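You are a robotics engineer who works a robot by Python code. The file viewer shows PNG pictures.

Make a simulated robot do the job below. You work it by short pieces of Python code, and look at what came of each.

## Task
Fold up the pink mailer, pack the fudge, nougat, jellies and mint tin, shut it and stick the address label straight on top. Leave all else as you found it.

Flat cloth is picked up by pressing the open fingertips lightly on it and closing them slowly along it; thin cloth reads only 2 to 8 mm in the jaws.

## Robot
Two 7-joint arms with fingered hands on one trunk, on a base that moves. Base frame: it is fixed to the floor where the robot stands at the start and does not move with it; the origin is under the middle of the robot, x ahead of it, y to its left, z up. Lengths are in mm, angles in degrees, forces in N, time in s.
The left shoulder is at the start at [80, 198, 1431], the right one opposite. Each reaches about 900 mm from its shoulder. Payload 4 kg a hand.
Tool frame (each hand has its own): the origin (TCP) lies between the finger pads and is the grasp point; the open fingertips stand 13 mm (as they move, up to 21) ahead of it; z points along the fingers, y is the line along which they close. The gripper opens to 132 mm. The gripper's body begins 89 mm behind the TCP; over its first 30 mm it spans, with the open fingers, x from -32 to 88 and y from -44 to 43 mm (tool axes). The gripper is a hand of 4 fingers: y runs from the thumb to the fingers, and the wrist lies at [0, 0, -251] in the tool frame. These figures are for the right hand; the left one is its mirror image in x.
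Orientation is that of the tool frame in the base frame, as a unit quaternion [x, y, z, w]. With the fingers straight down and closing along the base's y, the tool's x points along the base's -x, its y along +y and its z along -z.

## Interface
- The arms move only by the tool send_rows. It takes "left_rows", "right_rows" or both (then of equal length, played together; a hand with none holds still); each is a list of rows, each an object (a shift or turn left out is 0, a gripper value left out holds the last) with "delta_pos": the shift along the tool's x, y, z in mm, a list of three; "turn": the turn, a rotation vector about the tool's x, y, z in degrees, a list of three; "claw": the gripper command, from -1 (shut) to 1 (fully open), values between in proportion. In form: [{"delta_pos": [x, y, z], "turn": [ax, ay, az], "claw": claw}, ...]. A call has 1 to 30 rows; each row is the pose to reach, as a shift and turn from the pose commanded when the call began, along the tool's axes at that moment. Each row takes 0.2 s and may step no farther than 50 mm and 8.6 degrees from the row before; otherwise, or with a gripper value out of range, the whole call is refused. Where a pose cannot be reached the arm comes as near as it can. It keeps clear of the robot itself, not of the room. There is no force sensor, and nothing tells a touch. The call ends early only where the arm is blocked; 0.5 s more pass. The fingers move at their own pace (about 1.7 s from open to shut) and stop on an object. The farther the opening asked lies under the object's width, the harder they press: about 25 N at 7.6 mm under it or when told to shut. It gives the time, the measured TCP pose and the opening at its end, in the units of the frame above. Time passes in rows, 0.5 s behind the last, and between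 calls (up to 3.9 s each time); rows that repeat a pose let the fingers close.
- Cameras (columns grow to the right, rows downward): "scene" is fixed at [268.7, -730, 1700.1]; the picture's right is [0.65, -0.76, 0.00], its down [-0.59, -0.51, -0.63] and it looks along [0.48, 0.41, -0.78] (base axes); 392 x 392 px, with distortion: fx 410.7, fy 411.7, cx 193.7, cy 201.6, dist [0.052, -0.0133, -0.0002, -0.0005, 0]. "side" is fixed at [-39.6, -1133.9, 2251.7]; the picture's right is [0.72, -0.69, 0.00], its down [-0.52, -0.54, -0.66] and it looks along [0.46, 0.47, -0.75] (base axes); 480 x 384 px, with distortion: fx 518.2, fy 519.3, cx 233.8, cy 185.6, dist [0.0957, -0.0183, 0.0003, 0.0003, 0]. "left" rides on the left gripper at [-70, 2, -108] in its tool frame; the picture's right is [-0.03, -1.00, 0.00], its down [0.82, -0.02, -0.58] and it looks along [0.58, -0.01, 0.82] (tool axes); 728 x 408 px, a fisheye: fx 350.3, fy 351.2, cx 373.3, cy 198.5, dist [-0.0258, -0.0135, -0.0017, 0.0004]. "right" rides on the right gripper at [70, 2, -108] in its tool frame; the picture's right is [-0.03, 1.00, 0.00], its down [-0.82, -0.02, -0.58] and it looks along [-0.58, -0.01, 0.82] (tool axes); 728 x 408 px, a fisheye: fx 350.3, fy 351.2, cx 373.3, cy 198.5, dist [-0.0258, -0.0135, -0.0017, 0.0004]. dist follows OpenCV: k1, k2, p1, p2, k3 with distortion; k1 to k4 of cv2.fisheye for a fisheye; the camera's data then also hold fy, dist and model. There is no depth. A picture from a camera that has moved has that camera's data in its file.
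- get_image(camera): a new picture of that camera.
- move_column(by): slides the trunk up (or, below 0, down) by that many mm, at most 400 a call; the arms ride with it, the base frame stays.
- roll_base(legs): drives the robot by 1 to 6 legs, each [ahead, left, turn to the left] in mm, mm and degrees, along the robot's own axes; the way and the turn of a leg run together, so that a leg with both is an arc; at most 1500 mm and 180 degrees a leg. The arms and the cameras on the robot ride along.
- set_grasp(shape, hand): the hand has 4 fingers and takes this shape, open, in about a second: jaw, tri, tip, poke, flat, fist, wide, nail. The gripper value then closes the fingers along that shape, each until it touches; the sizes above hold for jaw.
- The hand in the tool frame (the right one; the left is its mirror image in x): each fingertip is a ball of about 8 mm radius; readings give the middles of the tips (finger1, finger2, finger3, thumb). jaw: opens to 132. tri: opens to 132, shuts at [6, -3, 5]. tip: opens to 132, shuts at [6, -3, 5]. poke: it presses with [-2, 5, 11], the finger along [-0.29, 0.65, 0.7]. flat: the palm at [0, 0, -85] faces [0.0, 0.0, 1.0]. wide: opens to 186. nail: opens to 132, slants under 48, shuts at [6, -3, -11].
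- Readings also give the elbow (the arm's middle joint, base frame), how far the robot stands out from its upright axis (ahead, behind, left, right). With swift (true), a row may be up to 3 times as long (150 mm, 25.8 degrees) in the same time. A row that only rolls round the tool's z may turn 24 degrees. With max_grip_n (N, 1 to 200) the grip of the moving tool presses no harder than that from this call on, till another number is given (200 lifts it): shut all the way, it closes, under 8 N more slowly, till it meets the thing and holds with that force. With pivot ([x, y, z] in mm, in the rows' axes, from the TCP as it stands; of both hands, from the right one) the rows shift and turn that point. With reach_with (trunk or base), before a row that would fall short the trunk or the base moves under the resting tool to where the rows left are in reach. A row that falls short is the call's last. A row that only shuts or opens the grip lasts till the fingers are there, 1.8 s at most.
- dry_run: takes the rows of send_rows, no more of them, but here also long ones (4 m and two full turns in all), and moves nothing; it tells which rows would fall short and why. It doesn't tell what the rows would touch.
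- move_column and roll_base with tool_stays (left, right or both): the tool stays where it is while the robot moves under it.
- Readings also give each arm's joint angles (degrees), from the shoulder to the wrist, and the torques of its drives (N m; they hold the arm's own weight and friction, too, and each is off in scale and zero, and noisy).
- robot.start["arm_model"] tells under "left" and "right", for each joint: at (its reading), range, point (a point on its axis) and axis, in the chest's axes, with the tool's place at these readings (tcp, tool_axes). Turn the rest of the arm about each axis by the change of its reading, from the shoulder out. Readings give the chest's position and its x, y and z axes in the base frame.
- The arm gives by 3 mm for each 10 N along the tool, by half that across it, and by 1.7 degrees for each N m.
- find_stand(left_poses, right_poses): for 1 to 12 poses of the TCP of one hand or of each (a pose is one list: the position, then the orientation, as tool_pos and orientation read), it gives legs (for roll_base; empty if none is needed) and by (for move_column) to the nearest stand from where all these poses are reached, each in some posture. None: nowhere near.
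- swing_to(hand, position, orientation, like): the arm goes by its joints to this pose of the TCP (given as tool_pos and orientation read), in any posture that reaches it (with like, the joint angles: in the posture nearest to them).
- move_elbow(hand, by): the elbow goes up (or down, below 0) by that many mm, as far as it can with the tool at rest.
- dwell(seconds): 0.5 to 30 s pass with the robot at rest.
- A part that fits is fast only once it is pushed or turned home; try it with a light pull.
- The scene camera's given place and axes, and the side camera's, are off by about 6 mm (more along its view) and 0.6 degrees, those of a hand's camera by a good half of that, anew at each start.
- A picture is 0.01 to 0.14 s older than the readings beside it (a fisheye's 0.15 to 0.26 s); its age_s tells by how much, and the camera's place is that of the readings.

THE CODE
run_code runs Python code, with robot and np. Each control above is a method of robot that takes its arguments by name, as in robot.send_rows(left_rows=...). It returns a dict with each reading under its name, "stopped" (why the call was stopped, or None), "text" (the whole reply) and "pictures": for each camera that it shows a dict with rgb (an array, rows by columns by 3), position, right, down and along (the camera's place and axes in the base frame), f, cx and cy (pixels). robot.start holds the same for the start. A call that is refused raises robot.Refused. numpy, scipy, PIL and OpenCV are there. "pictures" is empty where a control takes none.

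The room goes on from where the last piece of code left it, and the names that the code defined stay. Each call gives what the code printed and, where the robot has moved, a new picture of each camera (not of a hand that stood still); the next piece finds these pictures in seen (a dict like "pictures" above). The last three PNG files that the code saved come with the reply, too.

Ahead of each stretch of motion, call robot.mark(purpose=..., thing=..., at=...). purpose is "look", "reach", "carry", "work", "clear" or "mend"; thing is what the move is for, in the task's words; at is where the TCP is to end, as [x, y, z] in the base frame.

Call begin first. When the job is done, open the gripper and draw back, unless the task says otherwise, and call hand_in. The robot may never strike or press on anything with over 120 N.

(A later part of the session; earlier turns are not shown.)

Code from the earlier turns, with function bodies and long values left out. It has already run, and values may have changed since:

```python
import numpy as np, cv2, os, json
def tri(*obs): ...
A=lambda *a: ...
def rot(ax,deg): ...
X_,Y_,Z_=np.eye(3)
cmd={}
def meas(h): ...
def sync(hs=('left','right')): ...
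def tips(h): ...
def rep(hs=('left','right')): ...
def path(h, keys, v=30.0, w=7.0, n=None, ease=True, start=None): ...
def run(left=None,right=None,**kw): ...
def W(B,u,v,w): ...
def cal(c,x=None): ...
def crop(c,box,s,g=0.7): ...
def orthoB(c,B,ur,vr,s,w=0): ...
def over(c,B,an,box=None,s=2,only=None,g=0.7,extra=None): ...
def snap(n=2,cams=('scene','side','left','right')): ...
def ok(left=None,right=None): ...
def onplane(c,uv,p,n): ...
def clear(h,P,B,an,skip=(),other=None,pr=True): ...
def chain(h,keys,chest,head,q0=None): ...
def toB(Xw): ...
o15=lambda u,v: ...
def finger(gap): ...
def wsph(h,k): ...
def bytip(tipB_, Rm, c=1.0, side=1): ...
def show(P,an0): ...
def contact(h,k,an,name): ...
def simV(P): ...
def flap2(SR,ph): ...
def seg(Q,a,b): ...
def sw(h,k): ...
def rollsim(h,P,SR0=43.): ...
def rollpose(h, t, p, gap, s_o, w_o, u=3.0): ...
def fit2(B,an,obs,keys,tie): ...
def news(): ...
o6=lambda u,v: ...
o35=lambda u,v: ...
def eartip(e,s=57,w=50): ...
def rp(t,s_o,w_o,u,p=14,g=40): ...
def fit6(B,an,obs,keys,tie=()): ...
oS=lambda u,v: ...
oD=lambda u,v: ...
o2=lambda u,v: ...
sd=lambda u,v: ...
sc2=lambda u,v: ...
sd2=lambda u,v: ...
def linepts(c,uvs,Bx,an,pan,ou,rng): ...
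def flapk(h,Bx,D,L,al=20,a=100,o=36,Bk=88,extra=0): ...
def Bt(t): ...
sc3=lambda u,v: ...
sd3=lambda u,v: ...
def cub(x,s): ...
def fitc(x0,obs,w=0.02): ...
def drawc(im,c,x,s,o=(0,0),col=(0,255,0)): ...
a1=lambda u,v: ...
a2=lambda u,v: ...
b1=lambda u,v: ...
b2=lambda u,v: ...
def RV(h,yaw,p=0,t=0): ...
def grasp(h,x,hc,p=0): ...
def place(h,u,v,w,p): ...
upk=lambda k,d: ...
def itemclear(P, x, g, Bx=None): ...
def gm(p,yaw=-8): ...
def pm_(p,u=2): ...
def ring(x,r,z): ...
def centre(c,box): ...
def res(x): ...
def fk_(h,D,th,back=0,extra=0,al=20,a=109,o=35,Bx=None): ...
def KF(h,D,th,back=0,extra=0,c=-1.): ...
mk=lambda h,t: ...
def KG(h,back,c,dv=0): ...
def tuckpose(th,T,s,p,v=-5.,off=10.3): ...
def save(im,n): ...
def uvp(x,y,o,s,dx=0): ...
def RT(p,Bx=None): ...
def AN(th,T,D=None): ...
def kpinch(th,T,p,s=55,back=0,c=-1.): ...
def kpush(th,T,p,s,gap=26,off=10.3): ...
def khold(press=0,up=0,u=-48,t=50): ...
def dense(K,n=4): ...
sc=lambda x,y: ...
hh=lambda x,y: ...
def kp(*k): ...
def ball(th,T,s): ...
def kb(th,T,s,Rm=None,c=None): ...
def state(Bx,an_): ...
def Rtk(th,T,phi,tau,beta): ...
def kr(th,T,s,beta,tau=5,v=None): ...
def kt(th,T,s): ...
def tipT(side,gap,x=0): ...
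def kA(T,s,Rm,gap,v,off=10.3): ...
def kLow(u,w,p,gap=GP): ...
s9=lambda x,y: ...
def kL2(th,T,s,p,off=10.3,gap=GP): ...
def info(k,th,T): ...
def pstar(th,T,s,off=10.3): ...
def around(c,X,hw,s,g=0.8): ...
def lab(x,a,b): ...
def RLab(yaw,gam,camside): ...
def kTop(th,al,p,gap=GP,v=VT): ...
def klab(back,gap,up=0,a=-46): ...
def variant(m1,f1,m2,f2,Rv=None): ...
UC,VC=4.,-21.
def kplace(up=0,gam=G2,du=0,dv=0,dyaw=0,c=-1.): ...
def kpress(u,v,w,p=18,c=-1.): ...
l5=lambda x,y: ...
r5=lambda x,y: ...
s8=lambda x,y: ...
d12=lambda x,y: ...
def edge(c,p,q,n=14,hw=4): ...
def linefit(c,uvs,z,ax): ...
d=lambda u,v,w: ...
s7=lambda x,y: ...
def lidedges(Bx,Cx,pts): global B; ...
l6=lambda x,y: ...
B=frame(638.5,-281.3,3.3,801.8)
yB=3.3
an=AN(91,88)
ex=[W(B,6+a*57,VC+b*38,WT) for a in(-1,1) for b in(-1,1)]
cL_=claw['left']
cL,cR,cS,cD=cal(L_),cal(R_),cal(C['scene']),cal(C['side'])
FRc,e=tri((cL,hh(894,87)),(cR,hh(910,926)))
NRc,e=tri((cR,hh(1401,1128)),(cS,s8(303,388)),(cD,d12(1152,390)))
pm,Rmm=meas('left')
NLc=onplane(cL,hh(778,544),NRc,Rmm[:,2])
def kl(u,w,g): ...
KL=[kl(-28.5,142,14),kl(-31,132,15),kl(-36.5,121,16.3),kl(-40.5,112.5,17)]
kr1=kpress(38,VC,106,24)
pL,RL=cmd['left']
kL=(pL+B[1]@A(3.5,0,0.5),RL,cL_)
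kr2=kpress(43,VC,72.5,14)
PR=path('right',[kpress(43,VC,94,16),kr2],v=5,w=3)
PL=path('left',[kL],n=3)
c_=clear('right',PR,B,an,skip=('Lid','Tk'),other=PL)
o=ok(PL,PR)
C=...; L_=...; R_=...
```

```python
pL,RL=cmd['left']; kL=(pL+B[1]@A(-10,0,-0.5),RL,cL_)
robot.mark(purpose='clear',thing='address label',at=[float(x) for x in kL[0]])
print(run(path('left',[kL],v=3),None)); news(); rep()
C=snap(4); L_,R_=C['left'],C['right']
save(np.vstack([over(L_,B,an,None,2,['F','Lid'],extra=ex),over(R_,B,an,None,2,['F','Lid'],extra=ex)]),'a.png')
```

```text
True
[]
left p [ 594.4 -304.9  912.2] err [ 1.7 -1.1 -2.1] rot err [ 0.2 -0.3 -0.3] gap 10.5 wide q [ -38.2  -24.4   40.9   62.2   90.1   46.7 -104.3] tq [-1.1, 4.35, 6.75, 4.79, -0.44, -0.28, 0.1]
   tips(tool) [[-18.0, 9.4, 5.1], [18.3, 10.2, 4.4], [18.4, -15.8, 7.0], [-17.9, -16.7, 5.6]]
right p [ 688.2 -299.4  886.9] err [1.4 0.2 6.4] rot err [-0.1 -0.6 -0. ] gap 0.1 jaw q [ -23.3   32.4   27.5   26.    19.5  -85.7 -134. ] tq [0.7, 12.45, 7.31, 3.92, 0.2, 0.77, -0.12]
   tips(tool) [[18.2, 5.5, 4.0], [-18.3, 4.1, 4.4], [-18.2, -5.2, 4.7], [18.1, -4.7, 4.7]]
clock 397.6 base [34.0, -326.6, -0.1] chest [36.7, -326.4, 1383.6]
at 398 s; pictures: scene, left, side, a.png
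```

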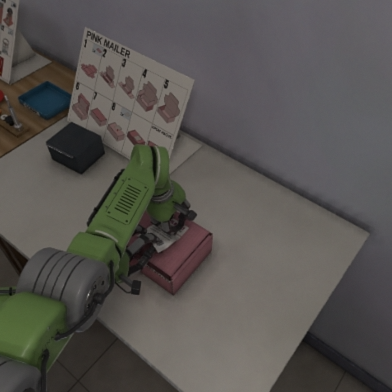

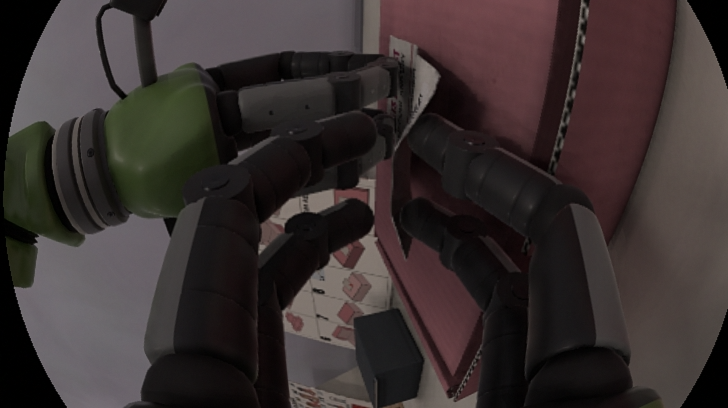

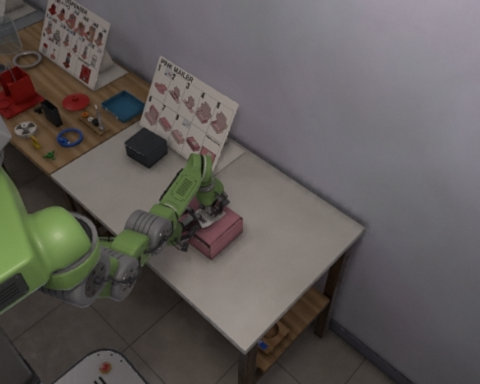

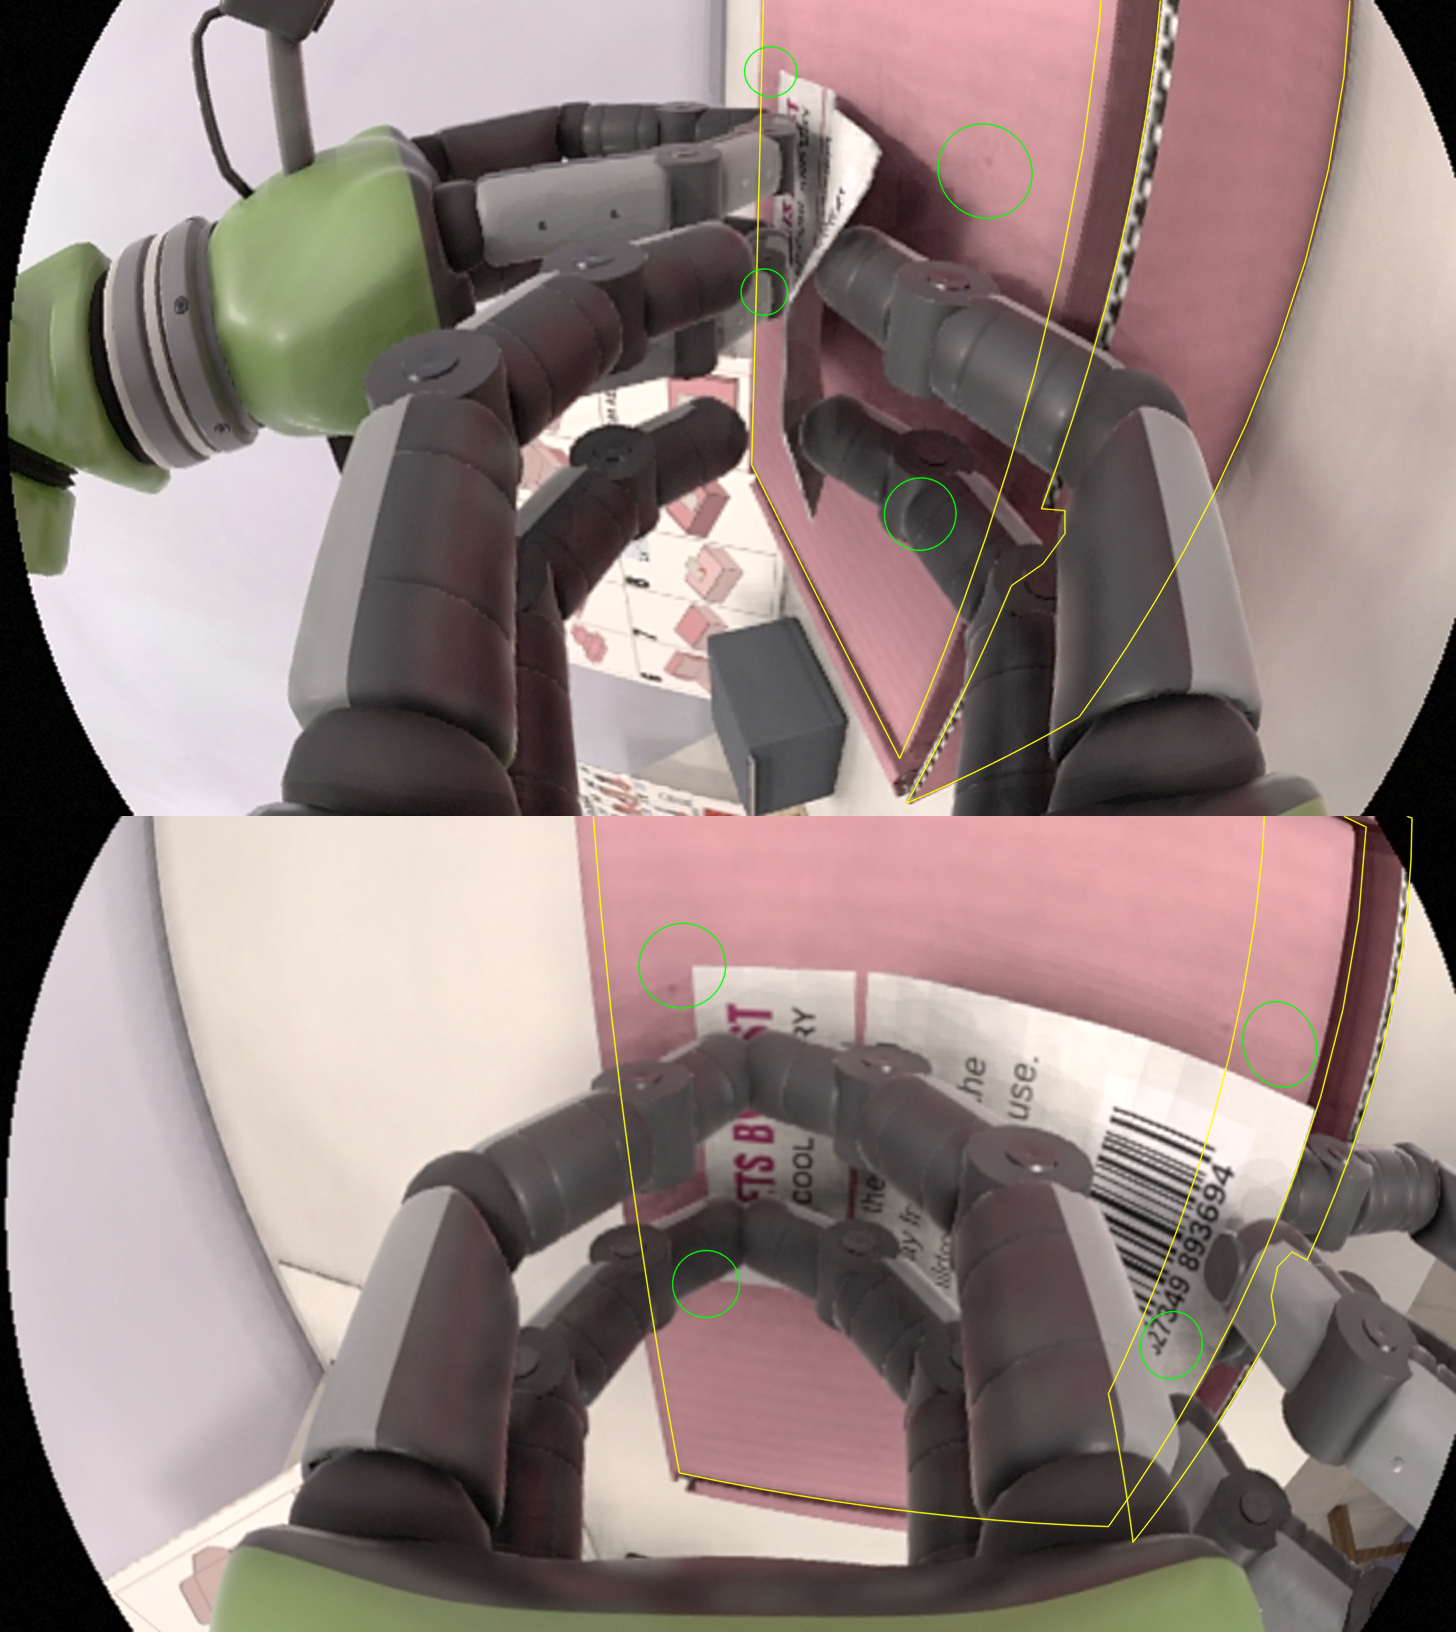

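```python
pL,RL=cmd['left']; piv=pL+RL@A(18,-14,5); print(np.round(toB(piv),1))
Rz=rot(Z_,-10); kL=(piv+Rz@(pL-piv),Rz@RL,cL_)
PL=path('left',[kL],v=3,w=2.5); clear('left',PL,B,an,other=[(*meas('right'),-1.)])
robot.mark(purpose='clear',thing='address label',at=[float(x) for x in kL[0]])
print(run(PL,None)); news(); rep()
C=snap(4); L_,R_=C['left'],C['right']
save(np.vstack([over(L_,B,an,None,2,['F','Lid'],extra=ex),over(R_,B,an,None,2,['F','Lid'],extra=ex)]),'a.png')
save(crop(L_,(350,20,480,280),6,0.5),'b.png')
```

```text
[-46.3  -1.8  97.6]
left F:11 F:11 F:12 F:11 F:11
True
[]
left p [ 589.  -303.1  913.1] err [-0.6  0.5 -1.2] rot err [ 0.2 -0.   0.1] gap 12.1 wide q [ -32.2  -30.7   43.8   65.2   97.7   29.3 -106.4] tq [0.84, 4.84, 6.04, 4.76, -0.19, -0.22, 0.16]
   tips(tool) [[-18.0, 13.7, 4.9], [17.7, 14.5, 4.4], [18.5, -14.2, 4.8], [-18.4, -14.8, 5.7]]
right p [ 688.1 -299.4  886.9] err [1.3 0.2 6.4] rot err [-0.1 -0.7 -0.1] gap 0.1 jaw q [ -23.2   32.7   27.1   25.8   19.3  -85.3 -134.1] tq [0.17, 11.83, 7.54, 3.89, 0.38, 0.35, -0.07]
   tips(tool) [[18.2, 5.5, 4.0], [-18.3, 4.1, 4.4], [-18.2, -5.2, 4.7], [18.1, -4.7, 4.7]]
clock 399.1 base [33.9, -326.6, -0.1] chest [33.5, -325.5, 1383.9]
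at 399 s; pictures: scene, left, side, a.png, b.png
```

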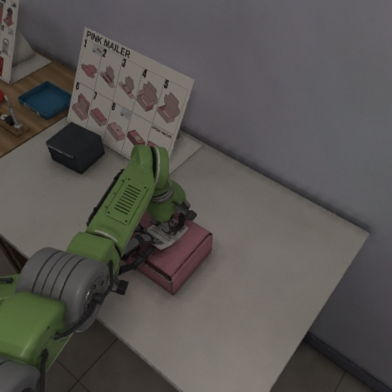

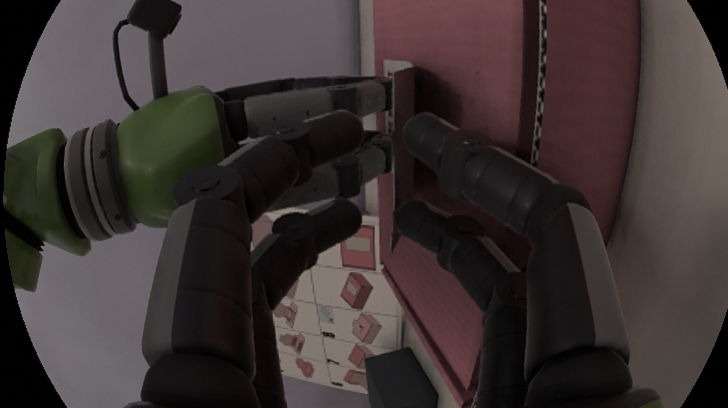

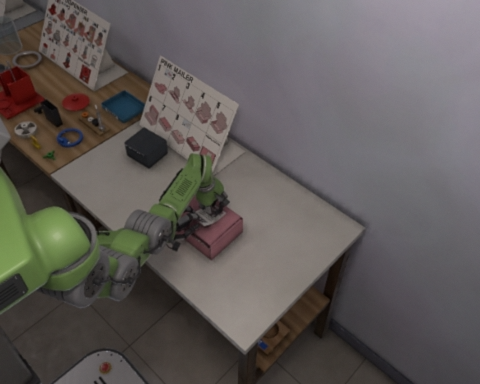

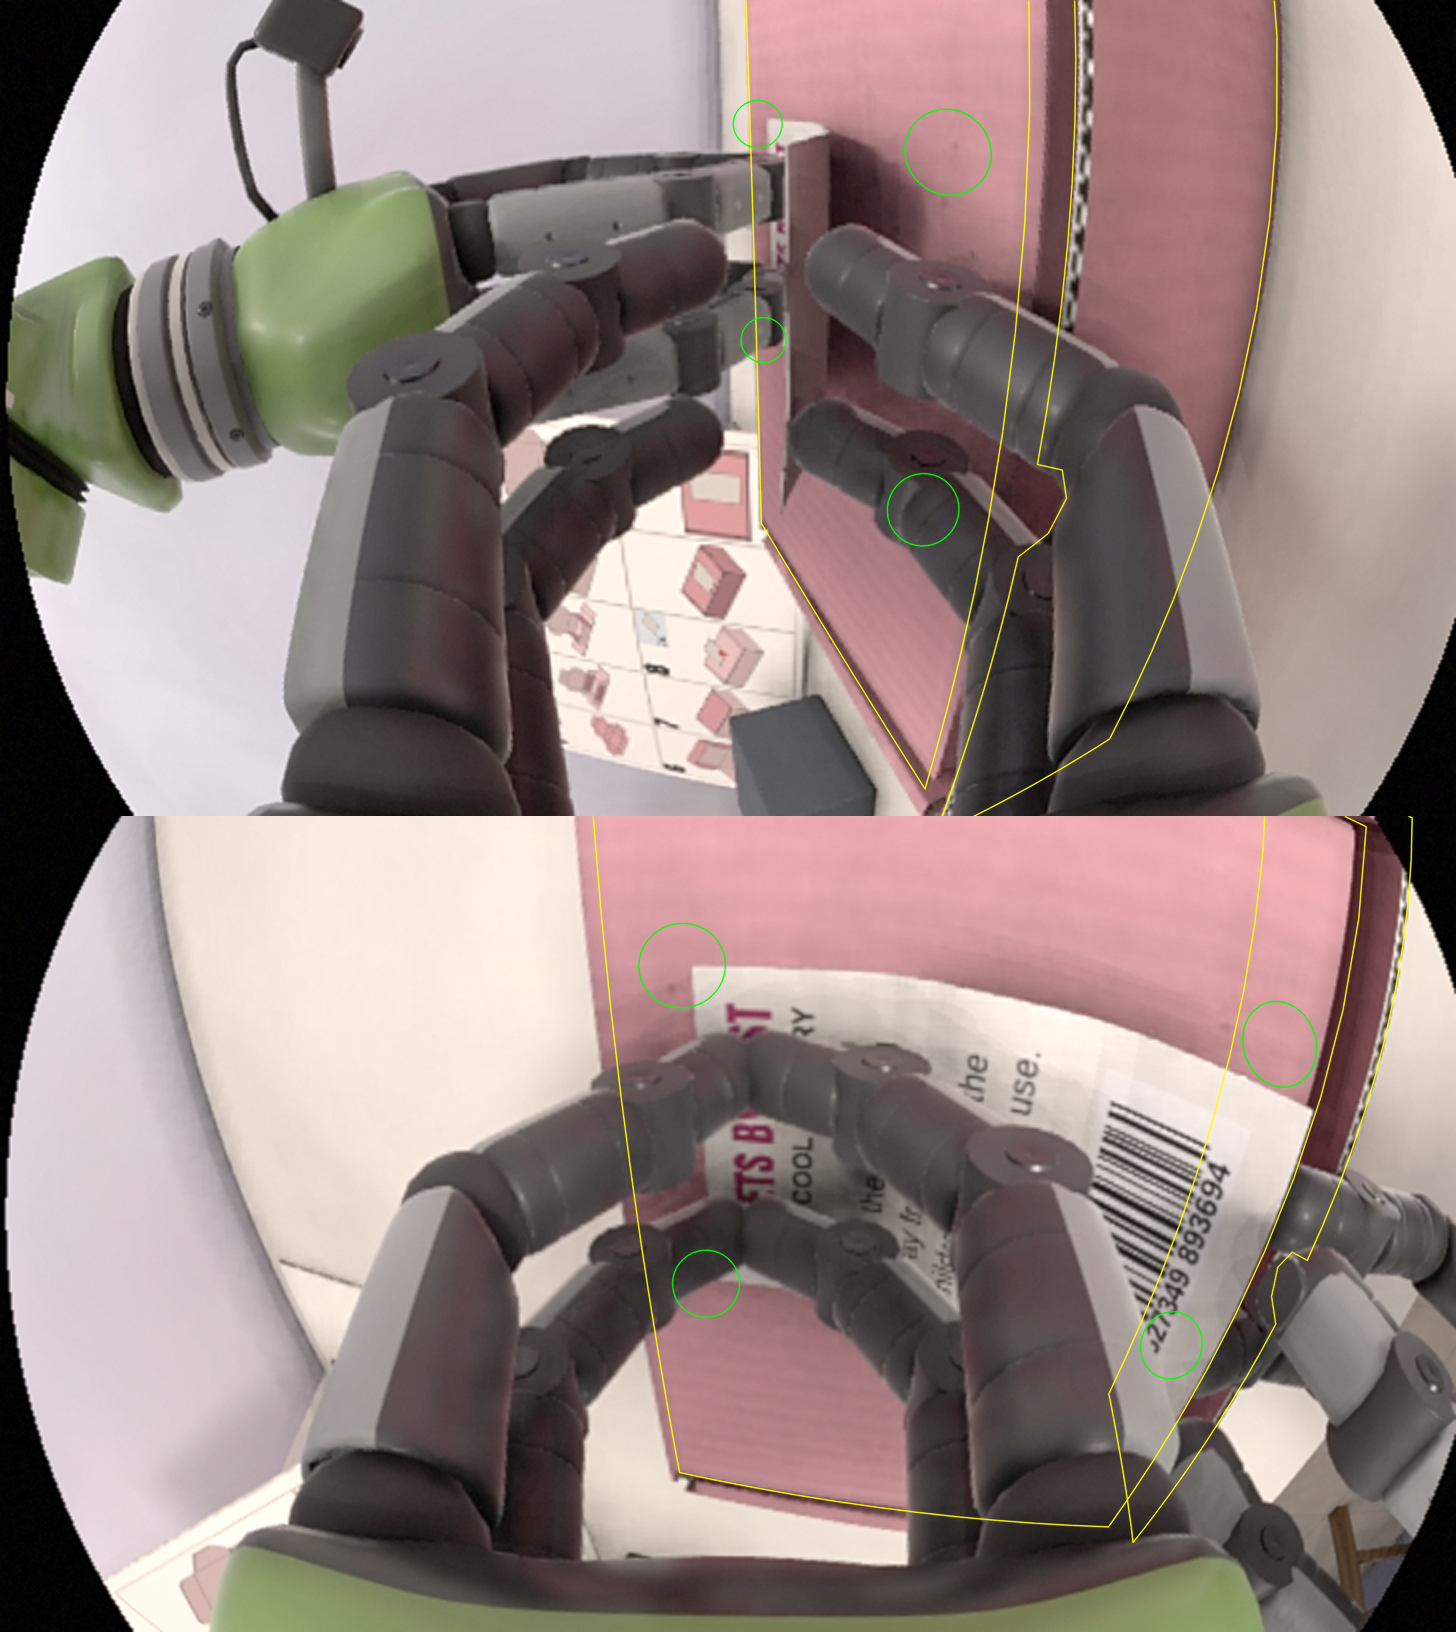

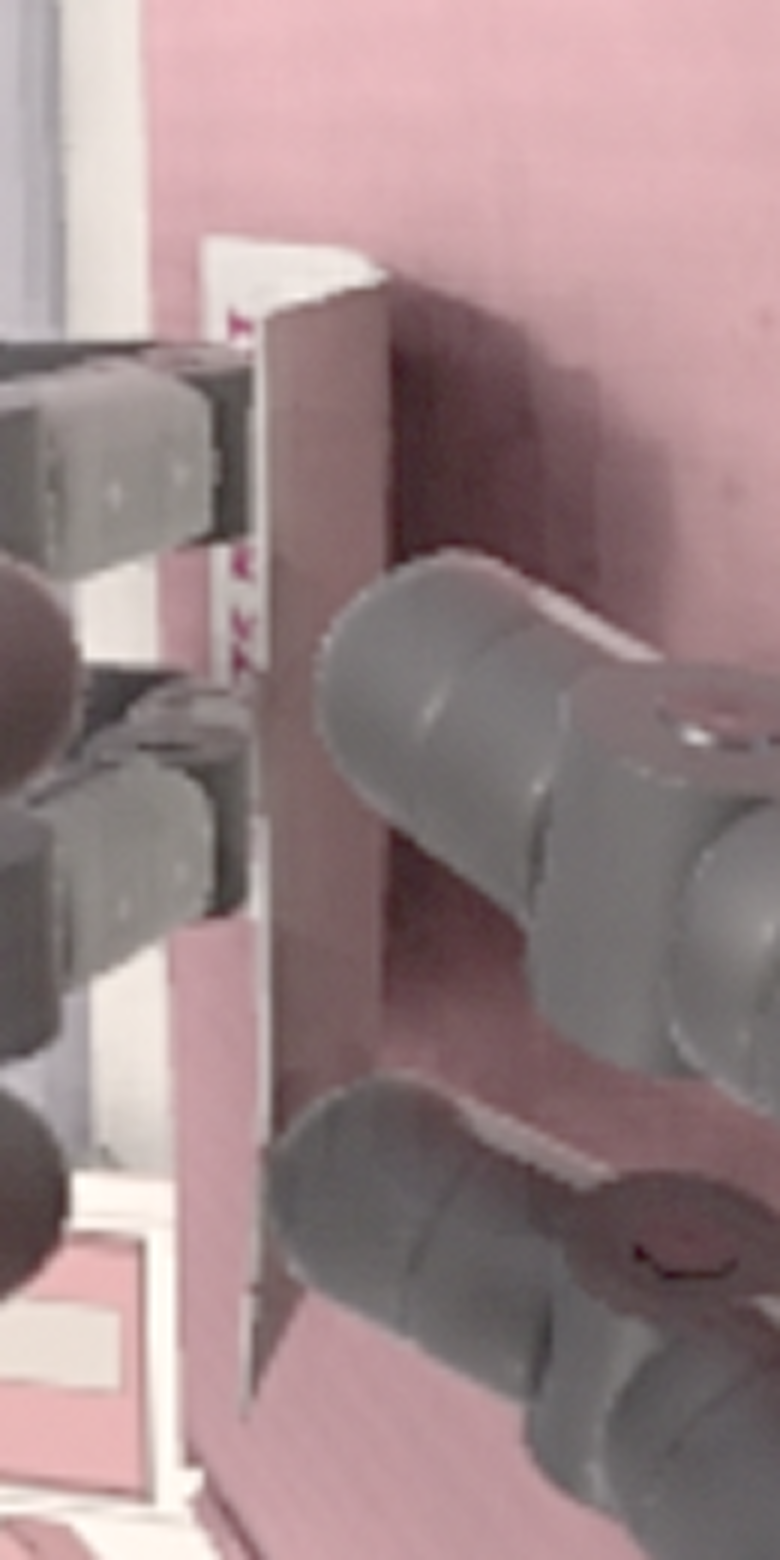

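```python
import inspect
C=snap(2)
save(crop(C['left'],(0,0,728,408),2),'l.png'); save(crop(C['right'],(0,0,728,408),2),'r.png')
save(np.hstack([crop(C['scene'],(110,100,290,280),5),crop(C['side'],(160,100,340,280),5)]),'s.png')
rep(); print(toB(B,tips('left')) if toB.__code__.co_argcount==2 else toB(tips('left')))
```

```text
left p [ 589.  -303.1  913.1] err [-0.6  0.5 -1.2] rot err [ 0.2 -0.   0.1] gap 12.1 wide q [ -32.2  -30.7   43.8   65.2   97.7   29.3 -106.4] tq [0.84, 4.84, 6.04, 4.76, -0.19, -0.22, 0.16]
   tips(tool) [[-18.0, 13.7, 4.9], [17.7, 14.5, 4.4], [18.5, -14.2, 4.8], [-18.4, -14.8, 5.7]]
right p [ 688.1 -299.4  886.9] err [1.3 0.2 6.4] rot err [-0.1 -0.7 -0.1] gap 0.1 jaw q [ -23.2   32.7   27.1   25.8   19.3  -85.3 -134.1] tq [0.17, 11.83, 7.54, 3.89, 0.38, 0.35, -0.07]
   tips(tool) [[18.2, 5.5, 4.0], [-18.3, 4.1, 4.4], [-18.2, -5.2, 4.7], [18.1, -4.7, 4.7]]
clock 399.1 base [33.9, -326.6, -0.1] chest [33.5, -325.5, 1383.9]
[[-45.2 -38.2 122.9]
 [-39.3  -3.  124. ]
 [-47.1  -0.7  96.4]
 [-52.7 -37.2  95.4]]
at 399 s; pictures: l.png, r.png, s.png
```

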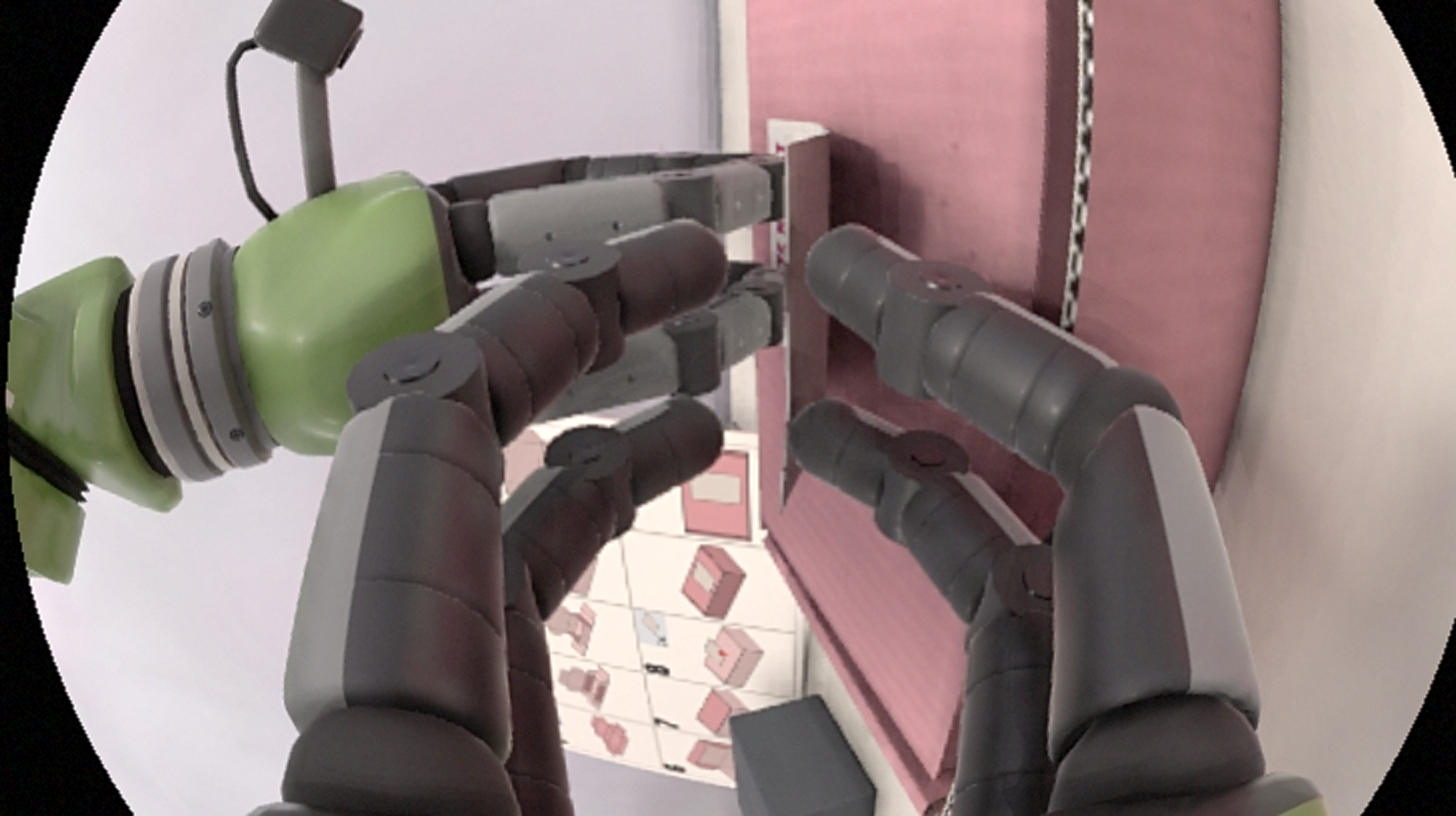

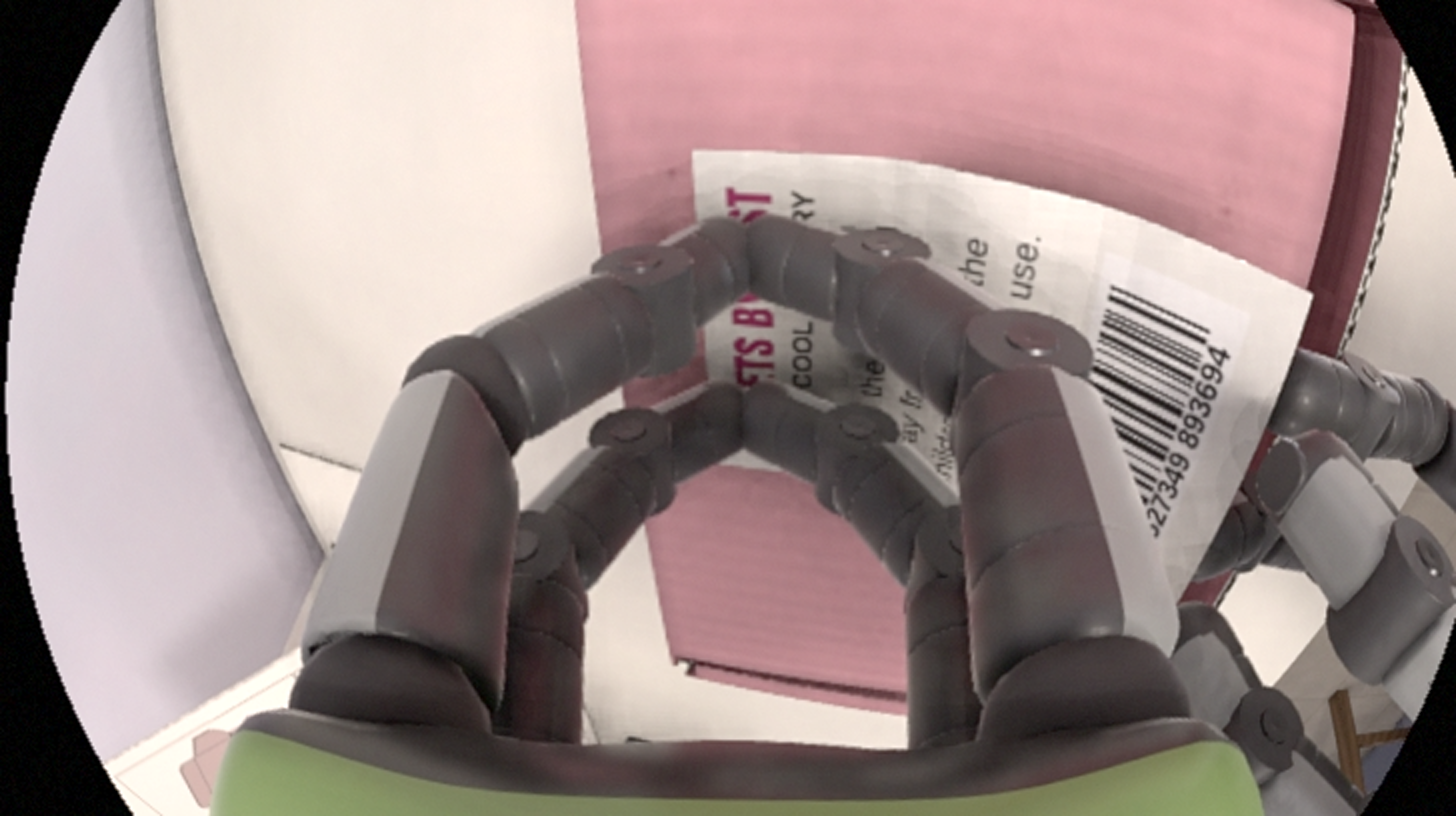

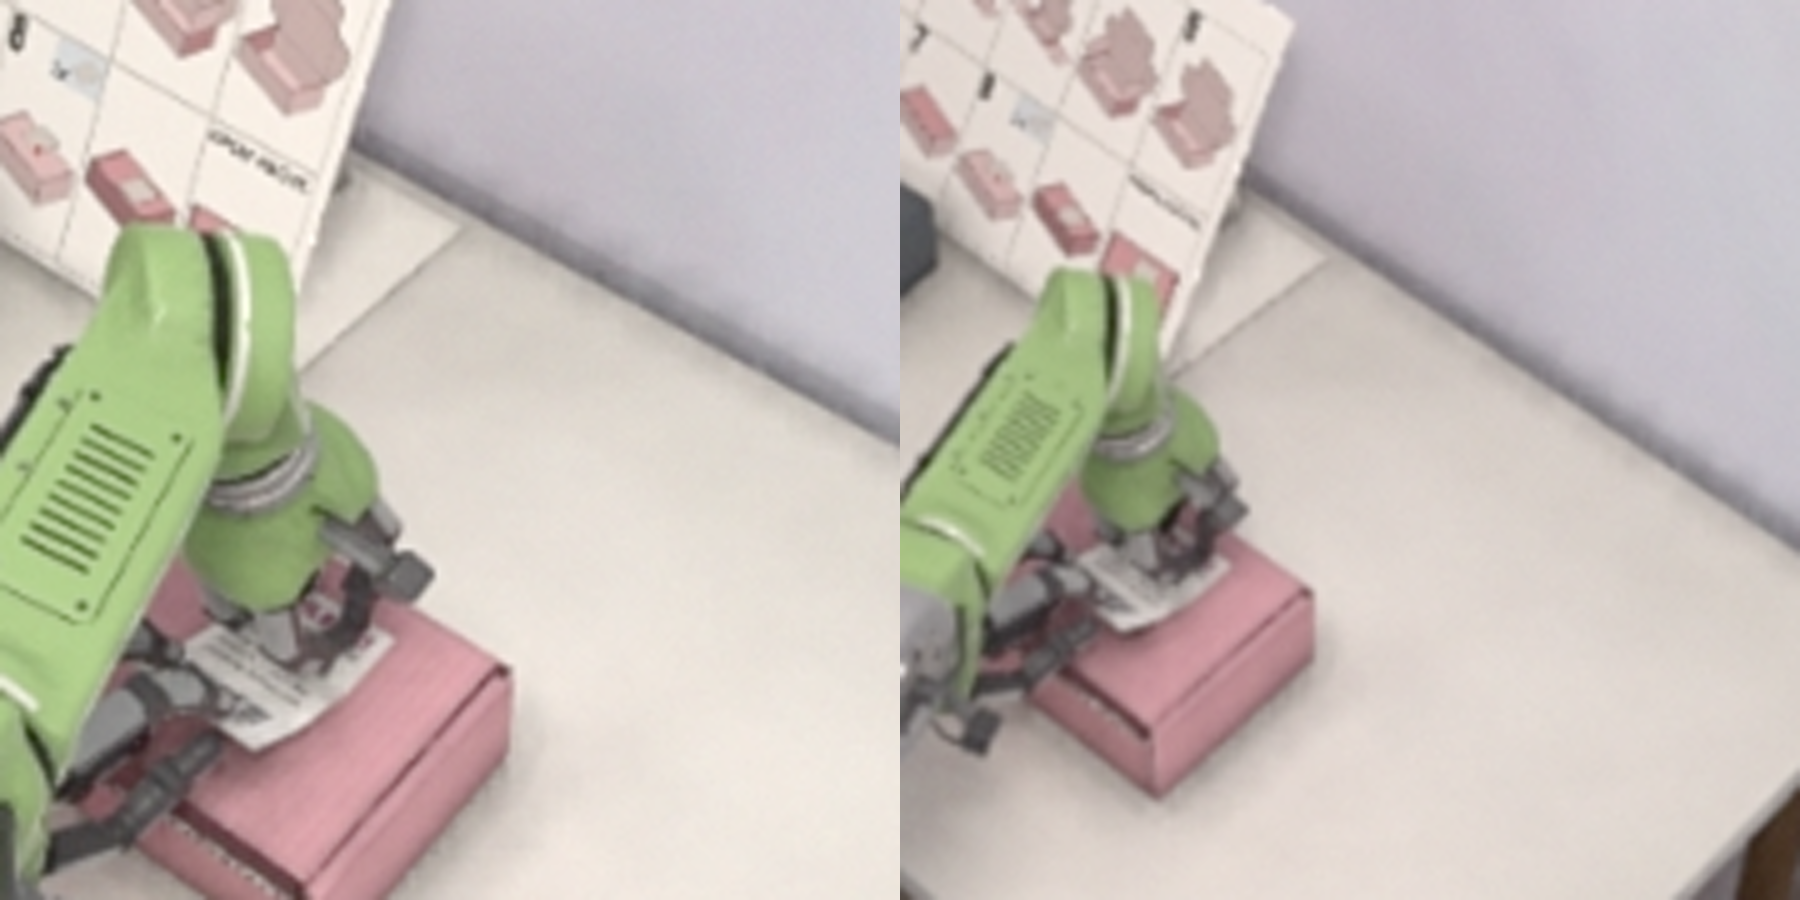

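```python
p0,R0=cmd['left']
p1=p0+B[1]@A(-14,0,-1)
robot.mark(purpose='clear',thing='address label',at=[float(x) for x in p1])
P=path('left',[(p1,R0)],n=6)
print(run(left=P)); rep()
C=snap(1)
save(crop(C['left'],(0,0,728,408),2),'l.png'); save(crop(C['right'],(0,0,728,408),2),'r.png')
save(np.hstack([crop(C['scene'],(110,100,290,280),5),crop(C['side'],(160,100,340,280),5)]),'s.png')
```

```text
True
left p [ 575.2 -304.   912.9] err [-0.4  0.4 -0.4] rot err [ 0.2 -0.   0.1] gap 12.1 wide q [ -33.8  -32.7   43.6   67.2   96.3   31.1 -105.4] tq [0.98, 4.08, 5.62, 4.47, -0.25, -0.23, 0.13]
   tips(tool) [[-18.0, 13.7, 4.9], [17.7, 14.5, 4.4], [18.5, -14.2, 4.8], [-18.4, -14.8, 5.7]]
right p [ 688.2 -299.3  886.9] err [1.4 0.3 6.4] rot err [-0.1 -0.7 -0.1] gap 0.1 jaw q [ -23.2   32.8   27.1   25.8   19.3  -85.3 -134.1] tq [0.33, 12.21, 7.53, 4.14, 0.36, 0.35, -0.09]
   tips(tool) [[18.2, 5.5, 4.0], [-18.3, 4.1, 4.4], [-18.2, -5.2, 4.7], [18.1, -4.7, 4.7]]
clock 400.6 base [33.9, -326.6, -0.1] chest [33.5, -325.5, 1383.9]
at 401 s; pictures: scene, left, side, l.png, r.png, s.png
```

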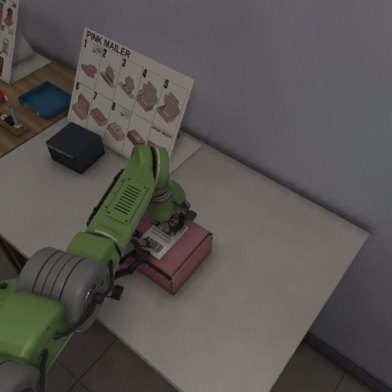

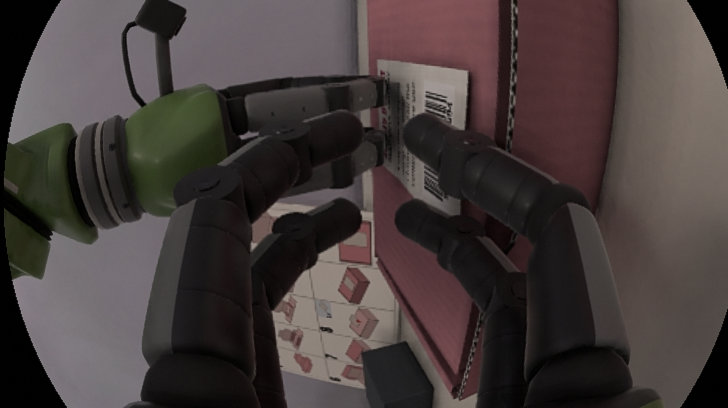

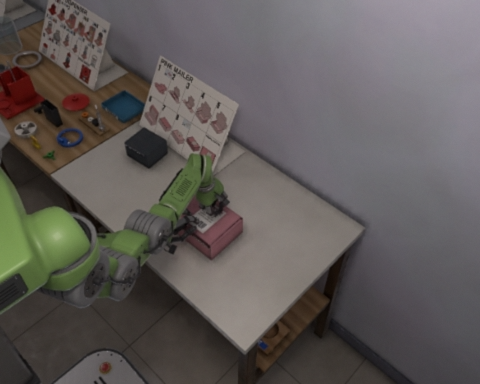

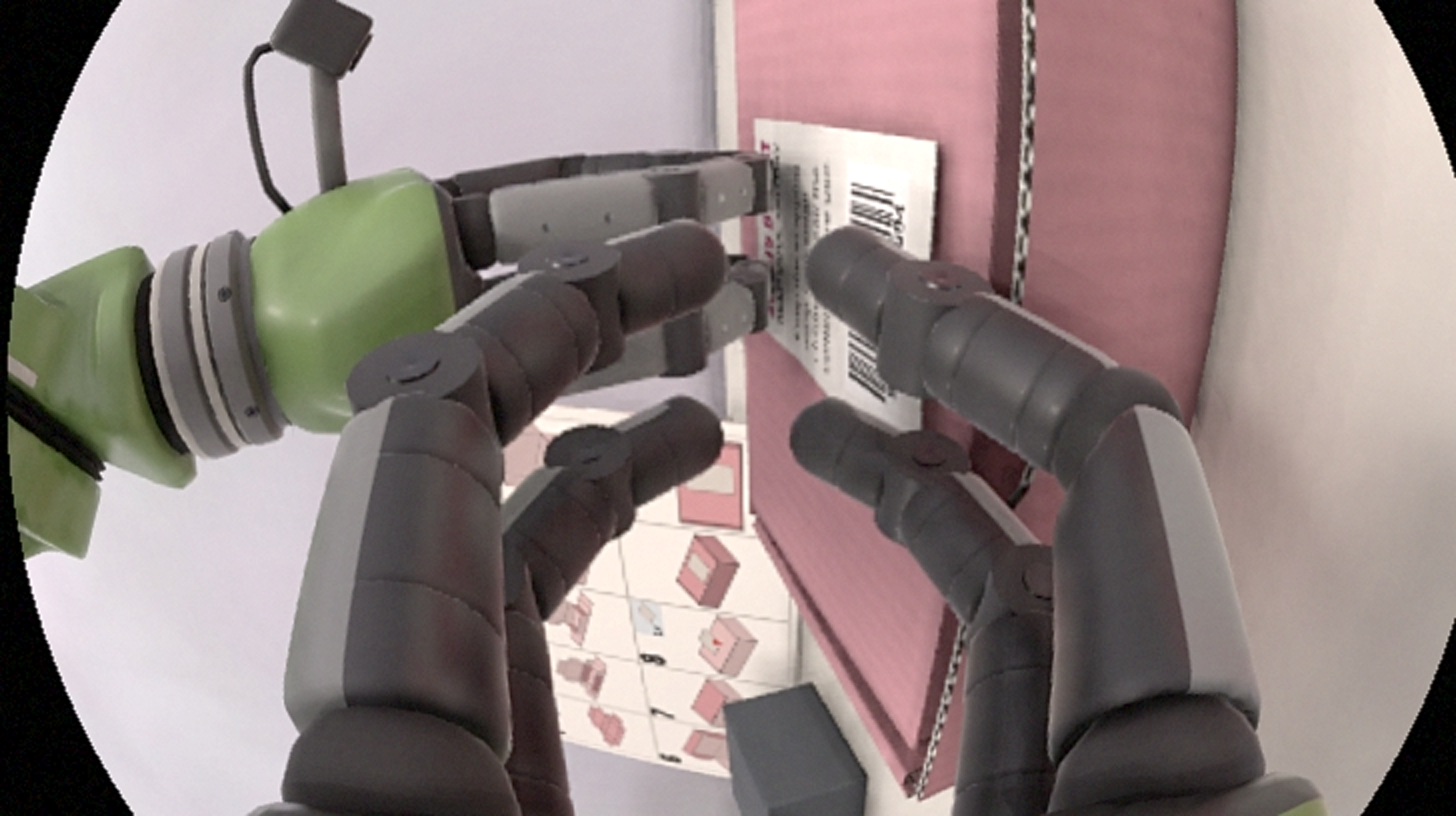

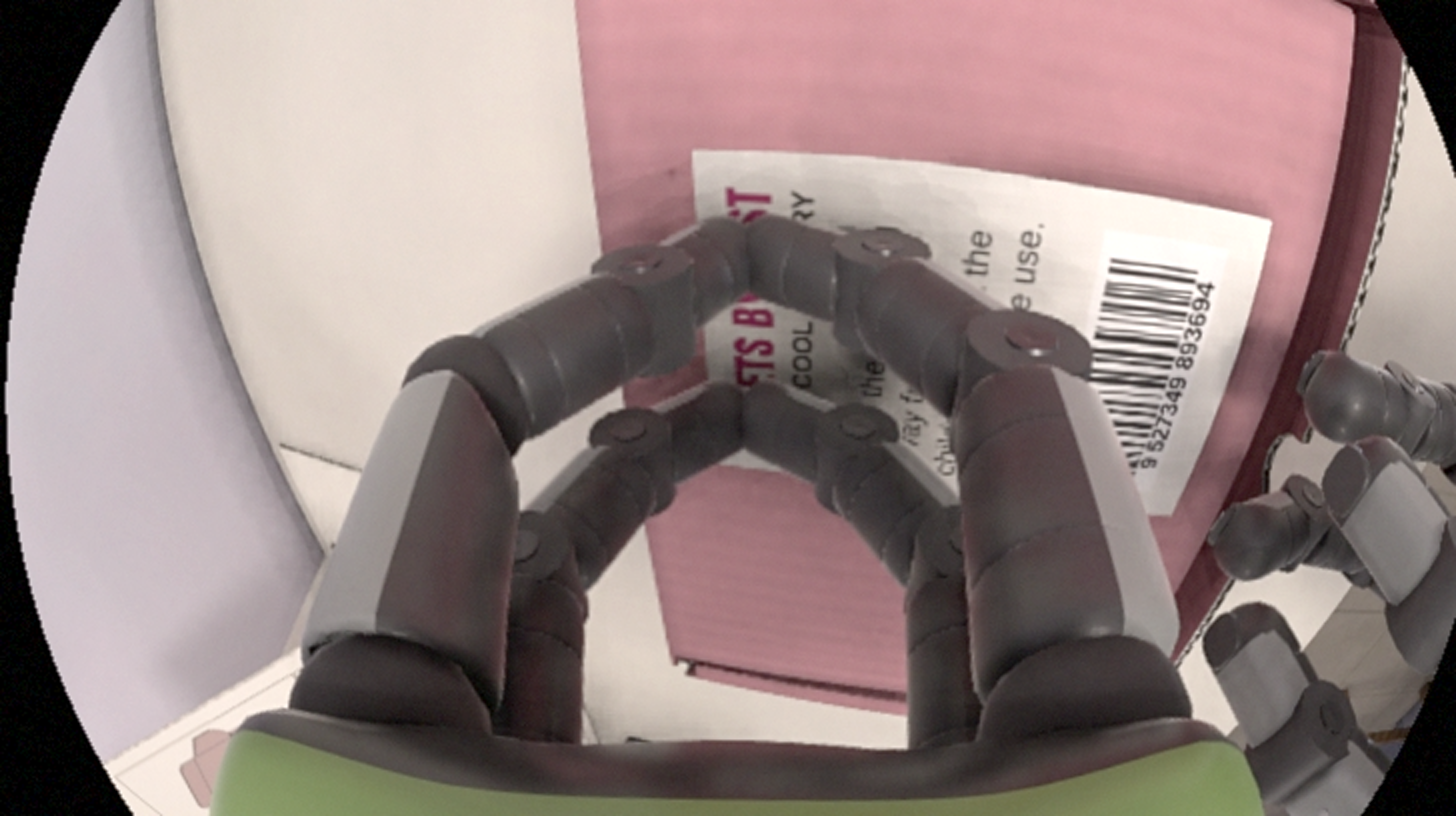

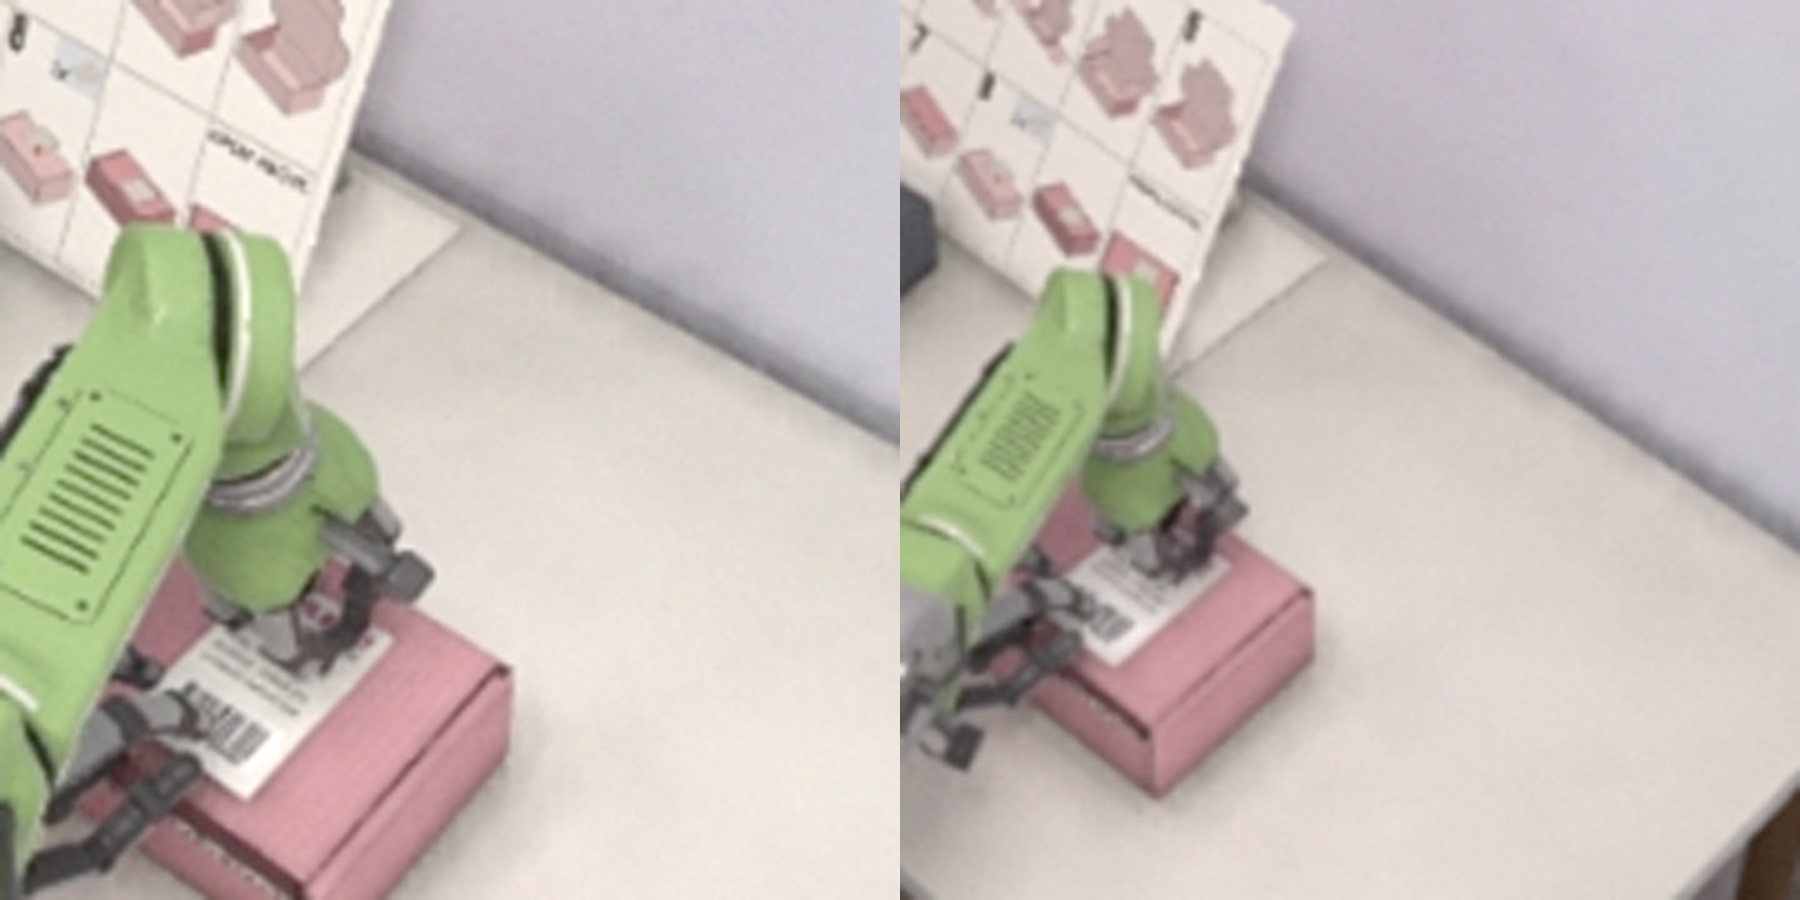

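```python
C=snap(3)
def og(c,w=74,s=4,ur=(-100,110),vr=(-150,150)):
    im=np.ascontiguousarray(orthoB(c,B,ur,vr,s,w))
    for u in range(-100,111,20):
        y=int((ur[1]-u)*s); cv2.line(im,(0,y),(12,y),(0,255,255),1); cv2.putText(im,str(u),(14,y+4),0,0.4,(0,255,255),1)
    for v in range(-140,141,20):
        x=int((vr[1]-v)*s); cv2.line(im,(x,0),(x,12),(0,255,255),1); cv2.putText(im,str(v),(x-10,24),0,0.4,(0,255,255),1)
    for u,v in [(62,VC+38),(62,VC-38),(-52,VC+38),(-52,VC-38)]:
        cv2.circle(im,(int((vr[1]-v)*s),int((ur[1]-u)*s)),4,(0,255,0),1)
    return im
save(og(C['right']),'o1.png'); save(og(C['left']),'o2.png')
for u in (43,24,5,-14,-32,-45):
    k=kpress(u,VC,72,14); print(u,k[0],ok(right=[k]))
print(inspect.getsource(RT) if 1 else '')
```

```text
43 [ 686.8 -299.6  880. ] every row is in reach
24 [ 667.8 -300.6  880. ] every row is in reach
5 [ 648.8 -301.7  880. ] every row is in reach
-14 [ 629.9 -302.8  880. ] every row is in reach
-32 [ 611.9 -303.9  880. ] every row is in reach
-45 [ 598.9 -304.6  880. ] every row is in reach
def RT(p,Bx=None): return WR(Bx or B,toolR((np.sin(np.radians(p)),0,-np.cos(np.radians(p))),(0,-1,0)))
at 401 s; pictures: scene, side, o1.png, o2.png
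```

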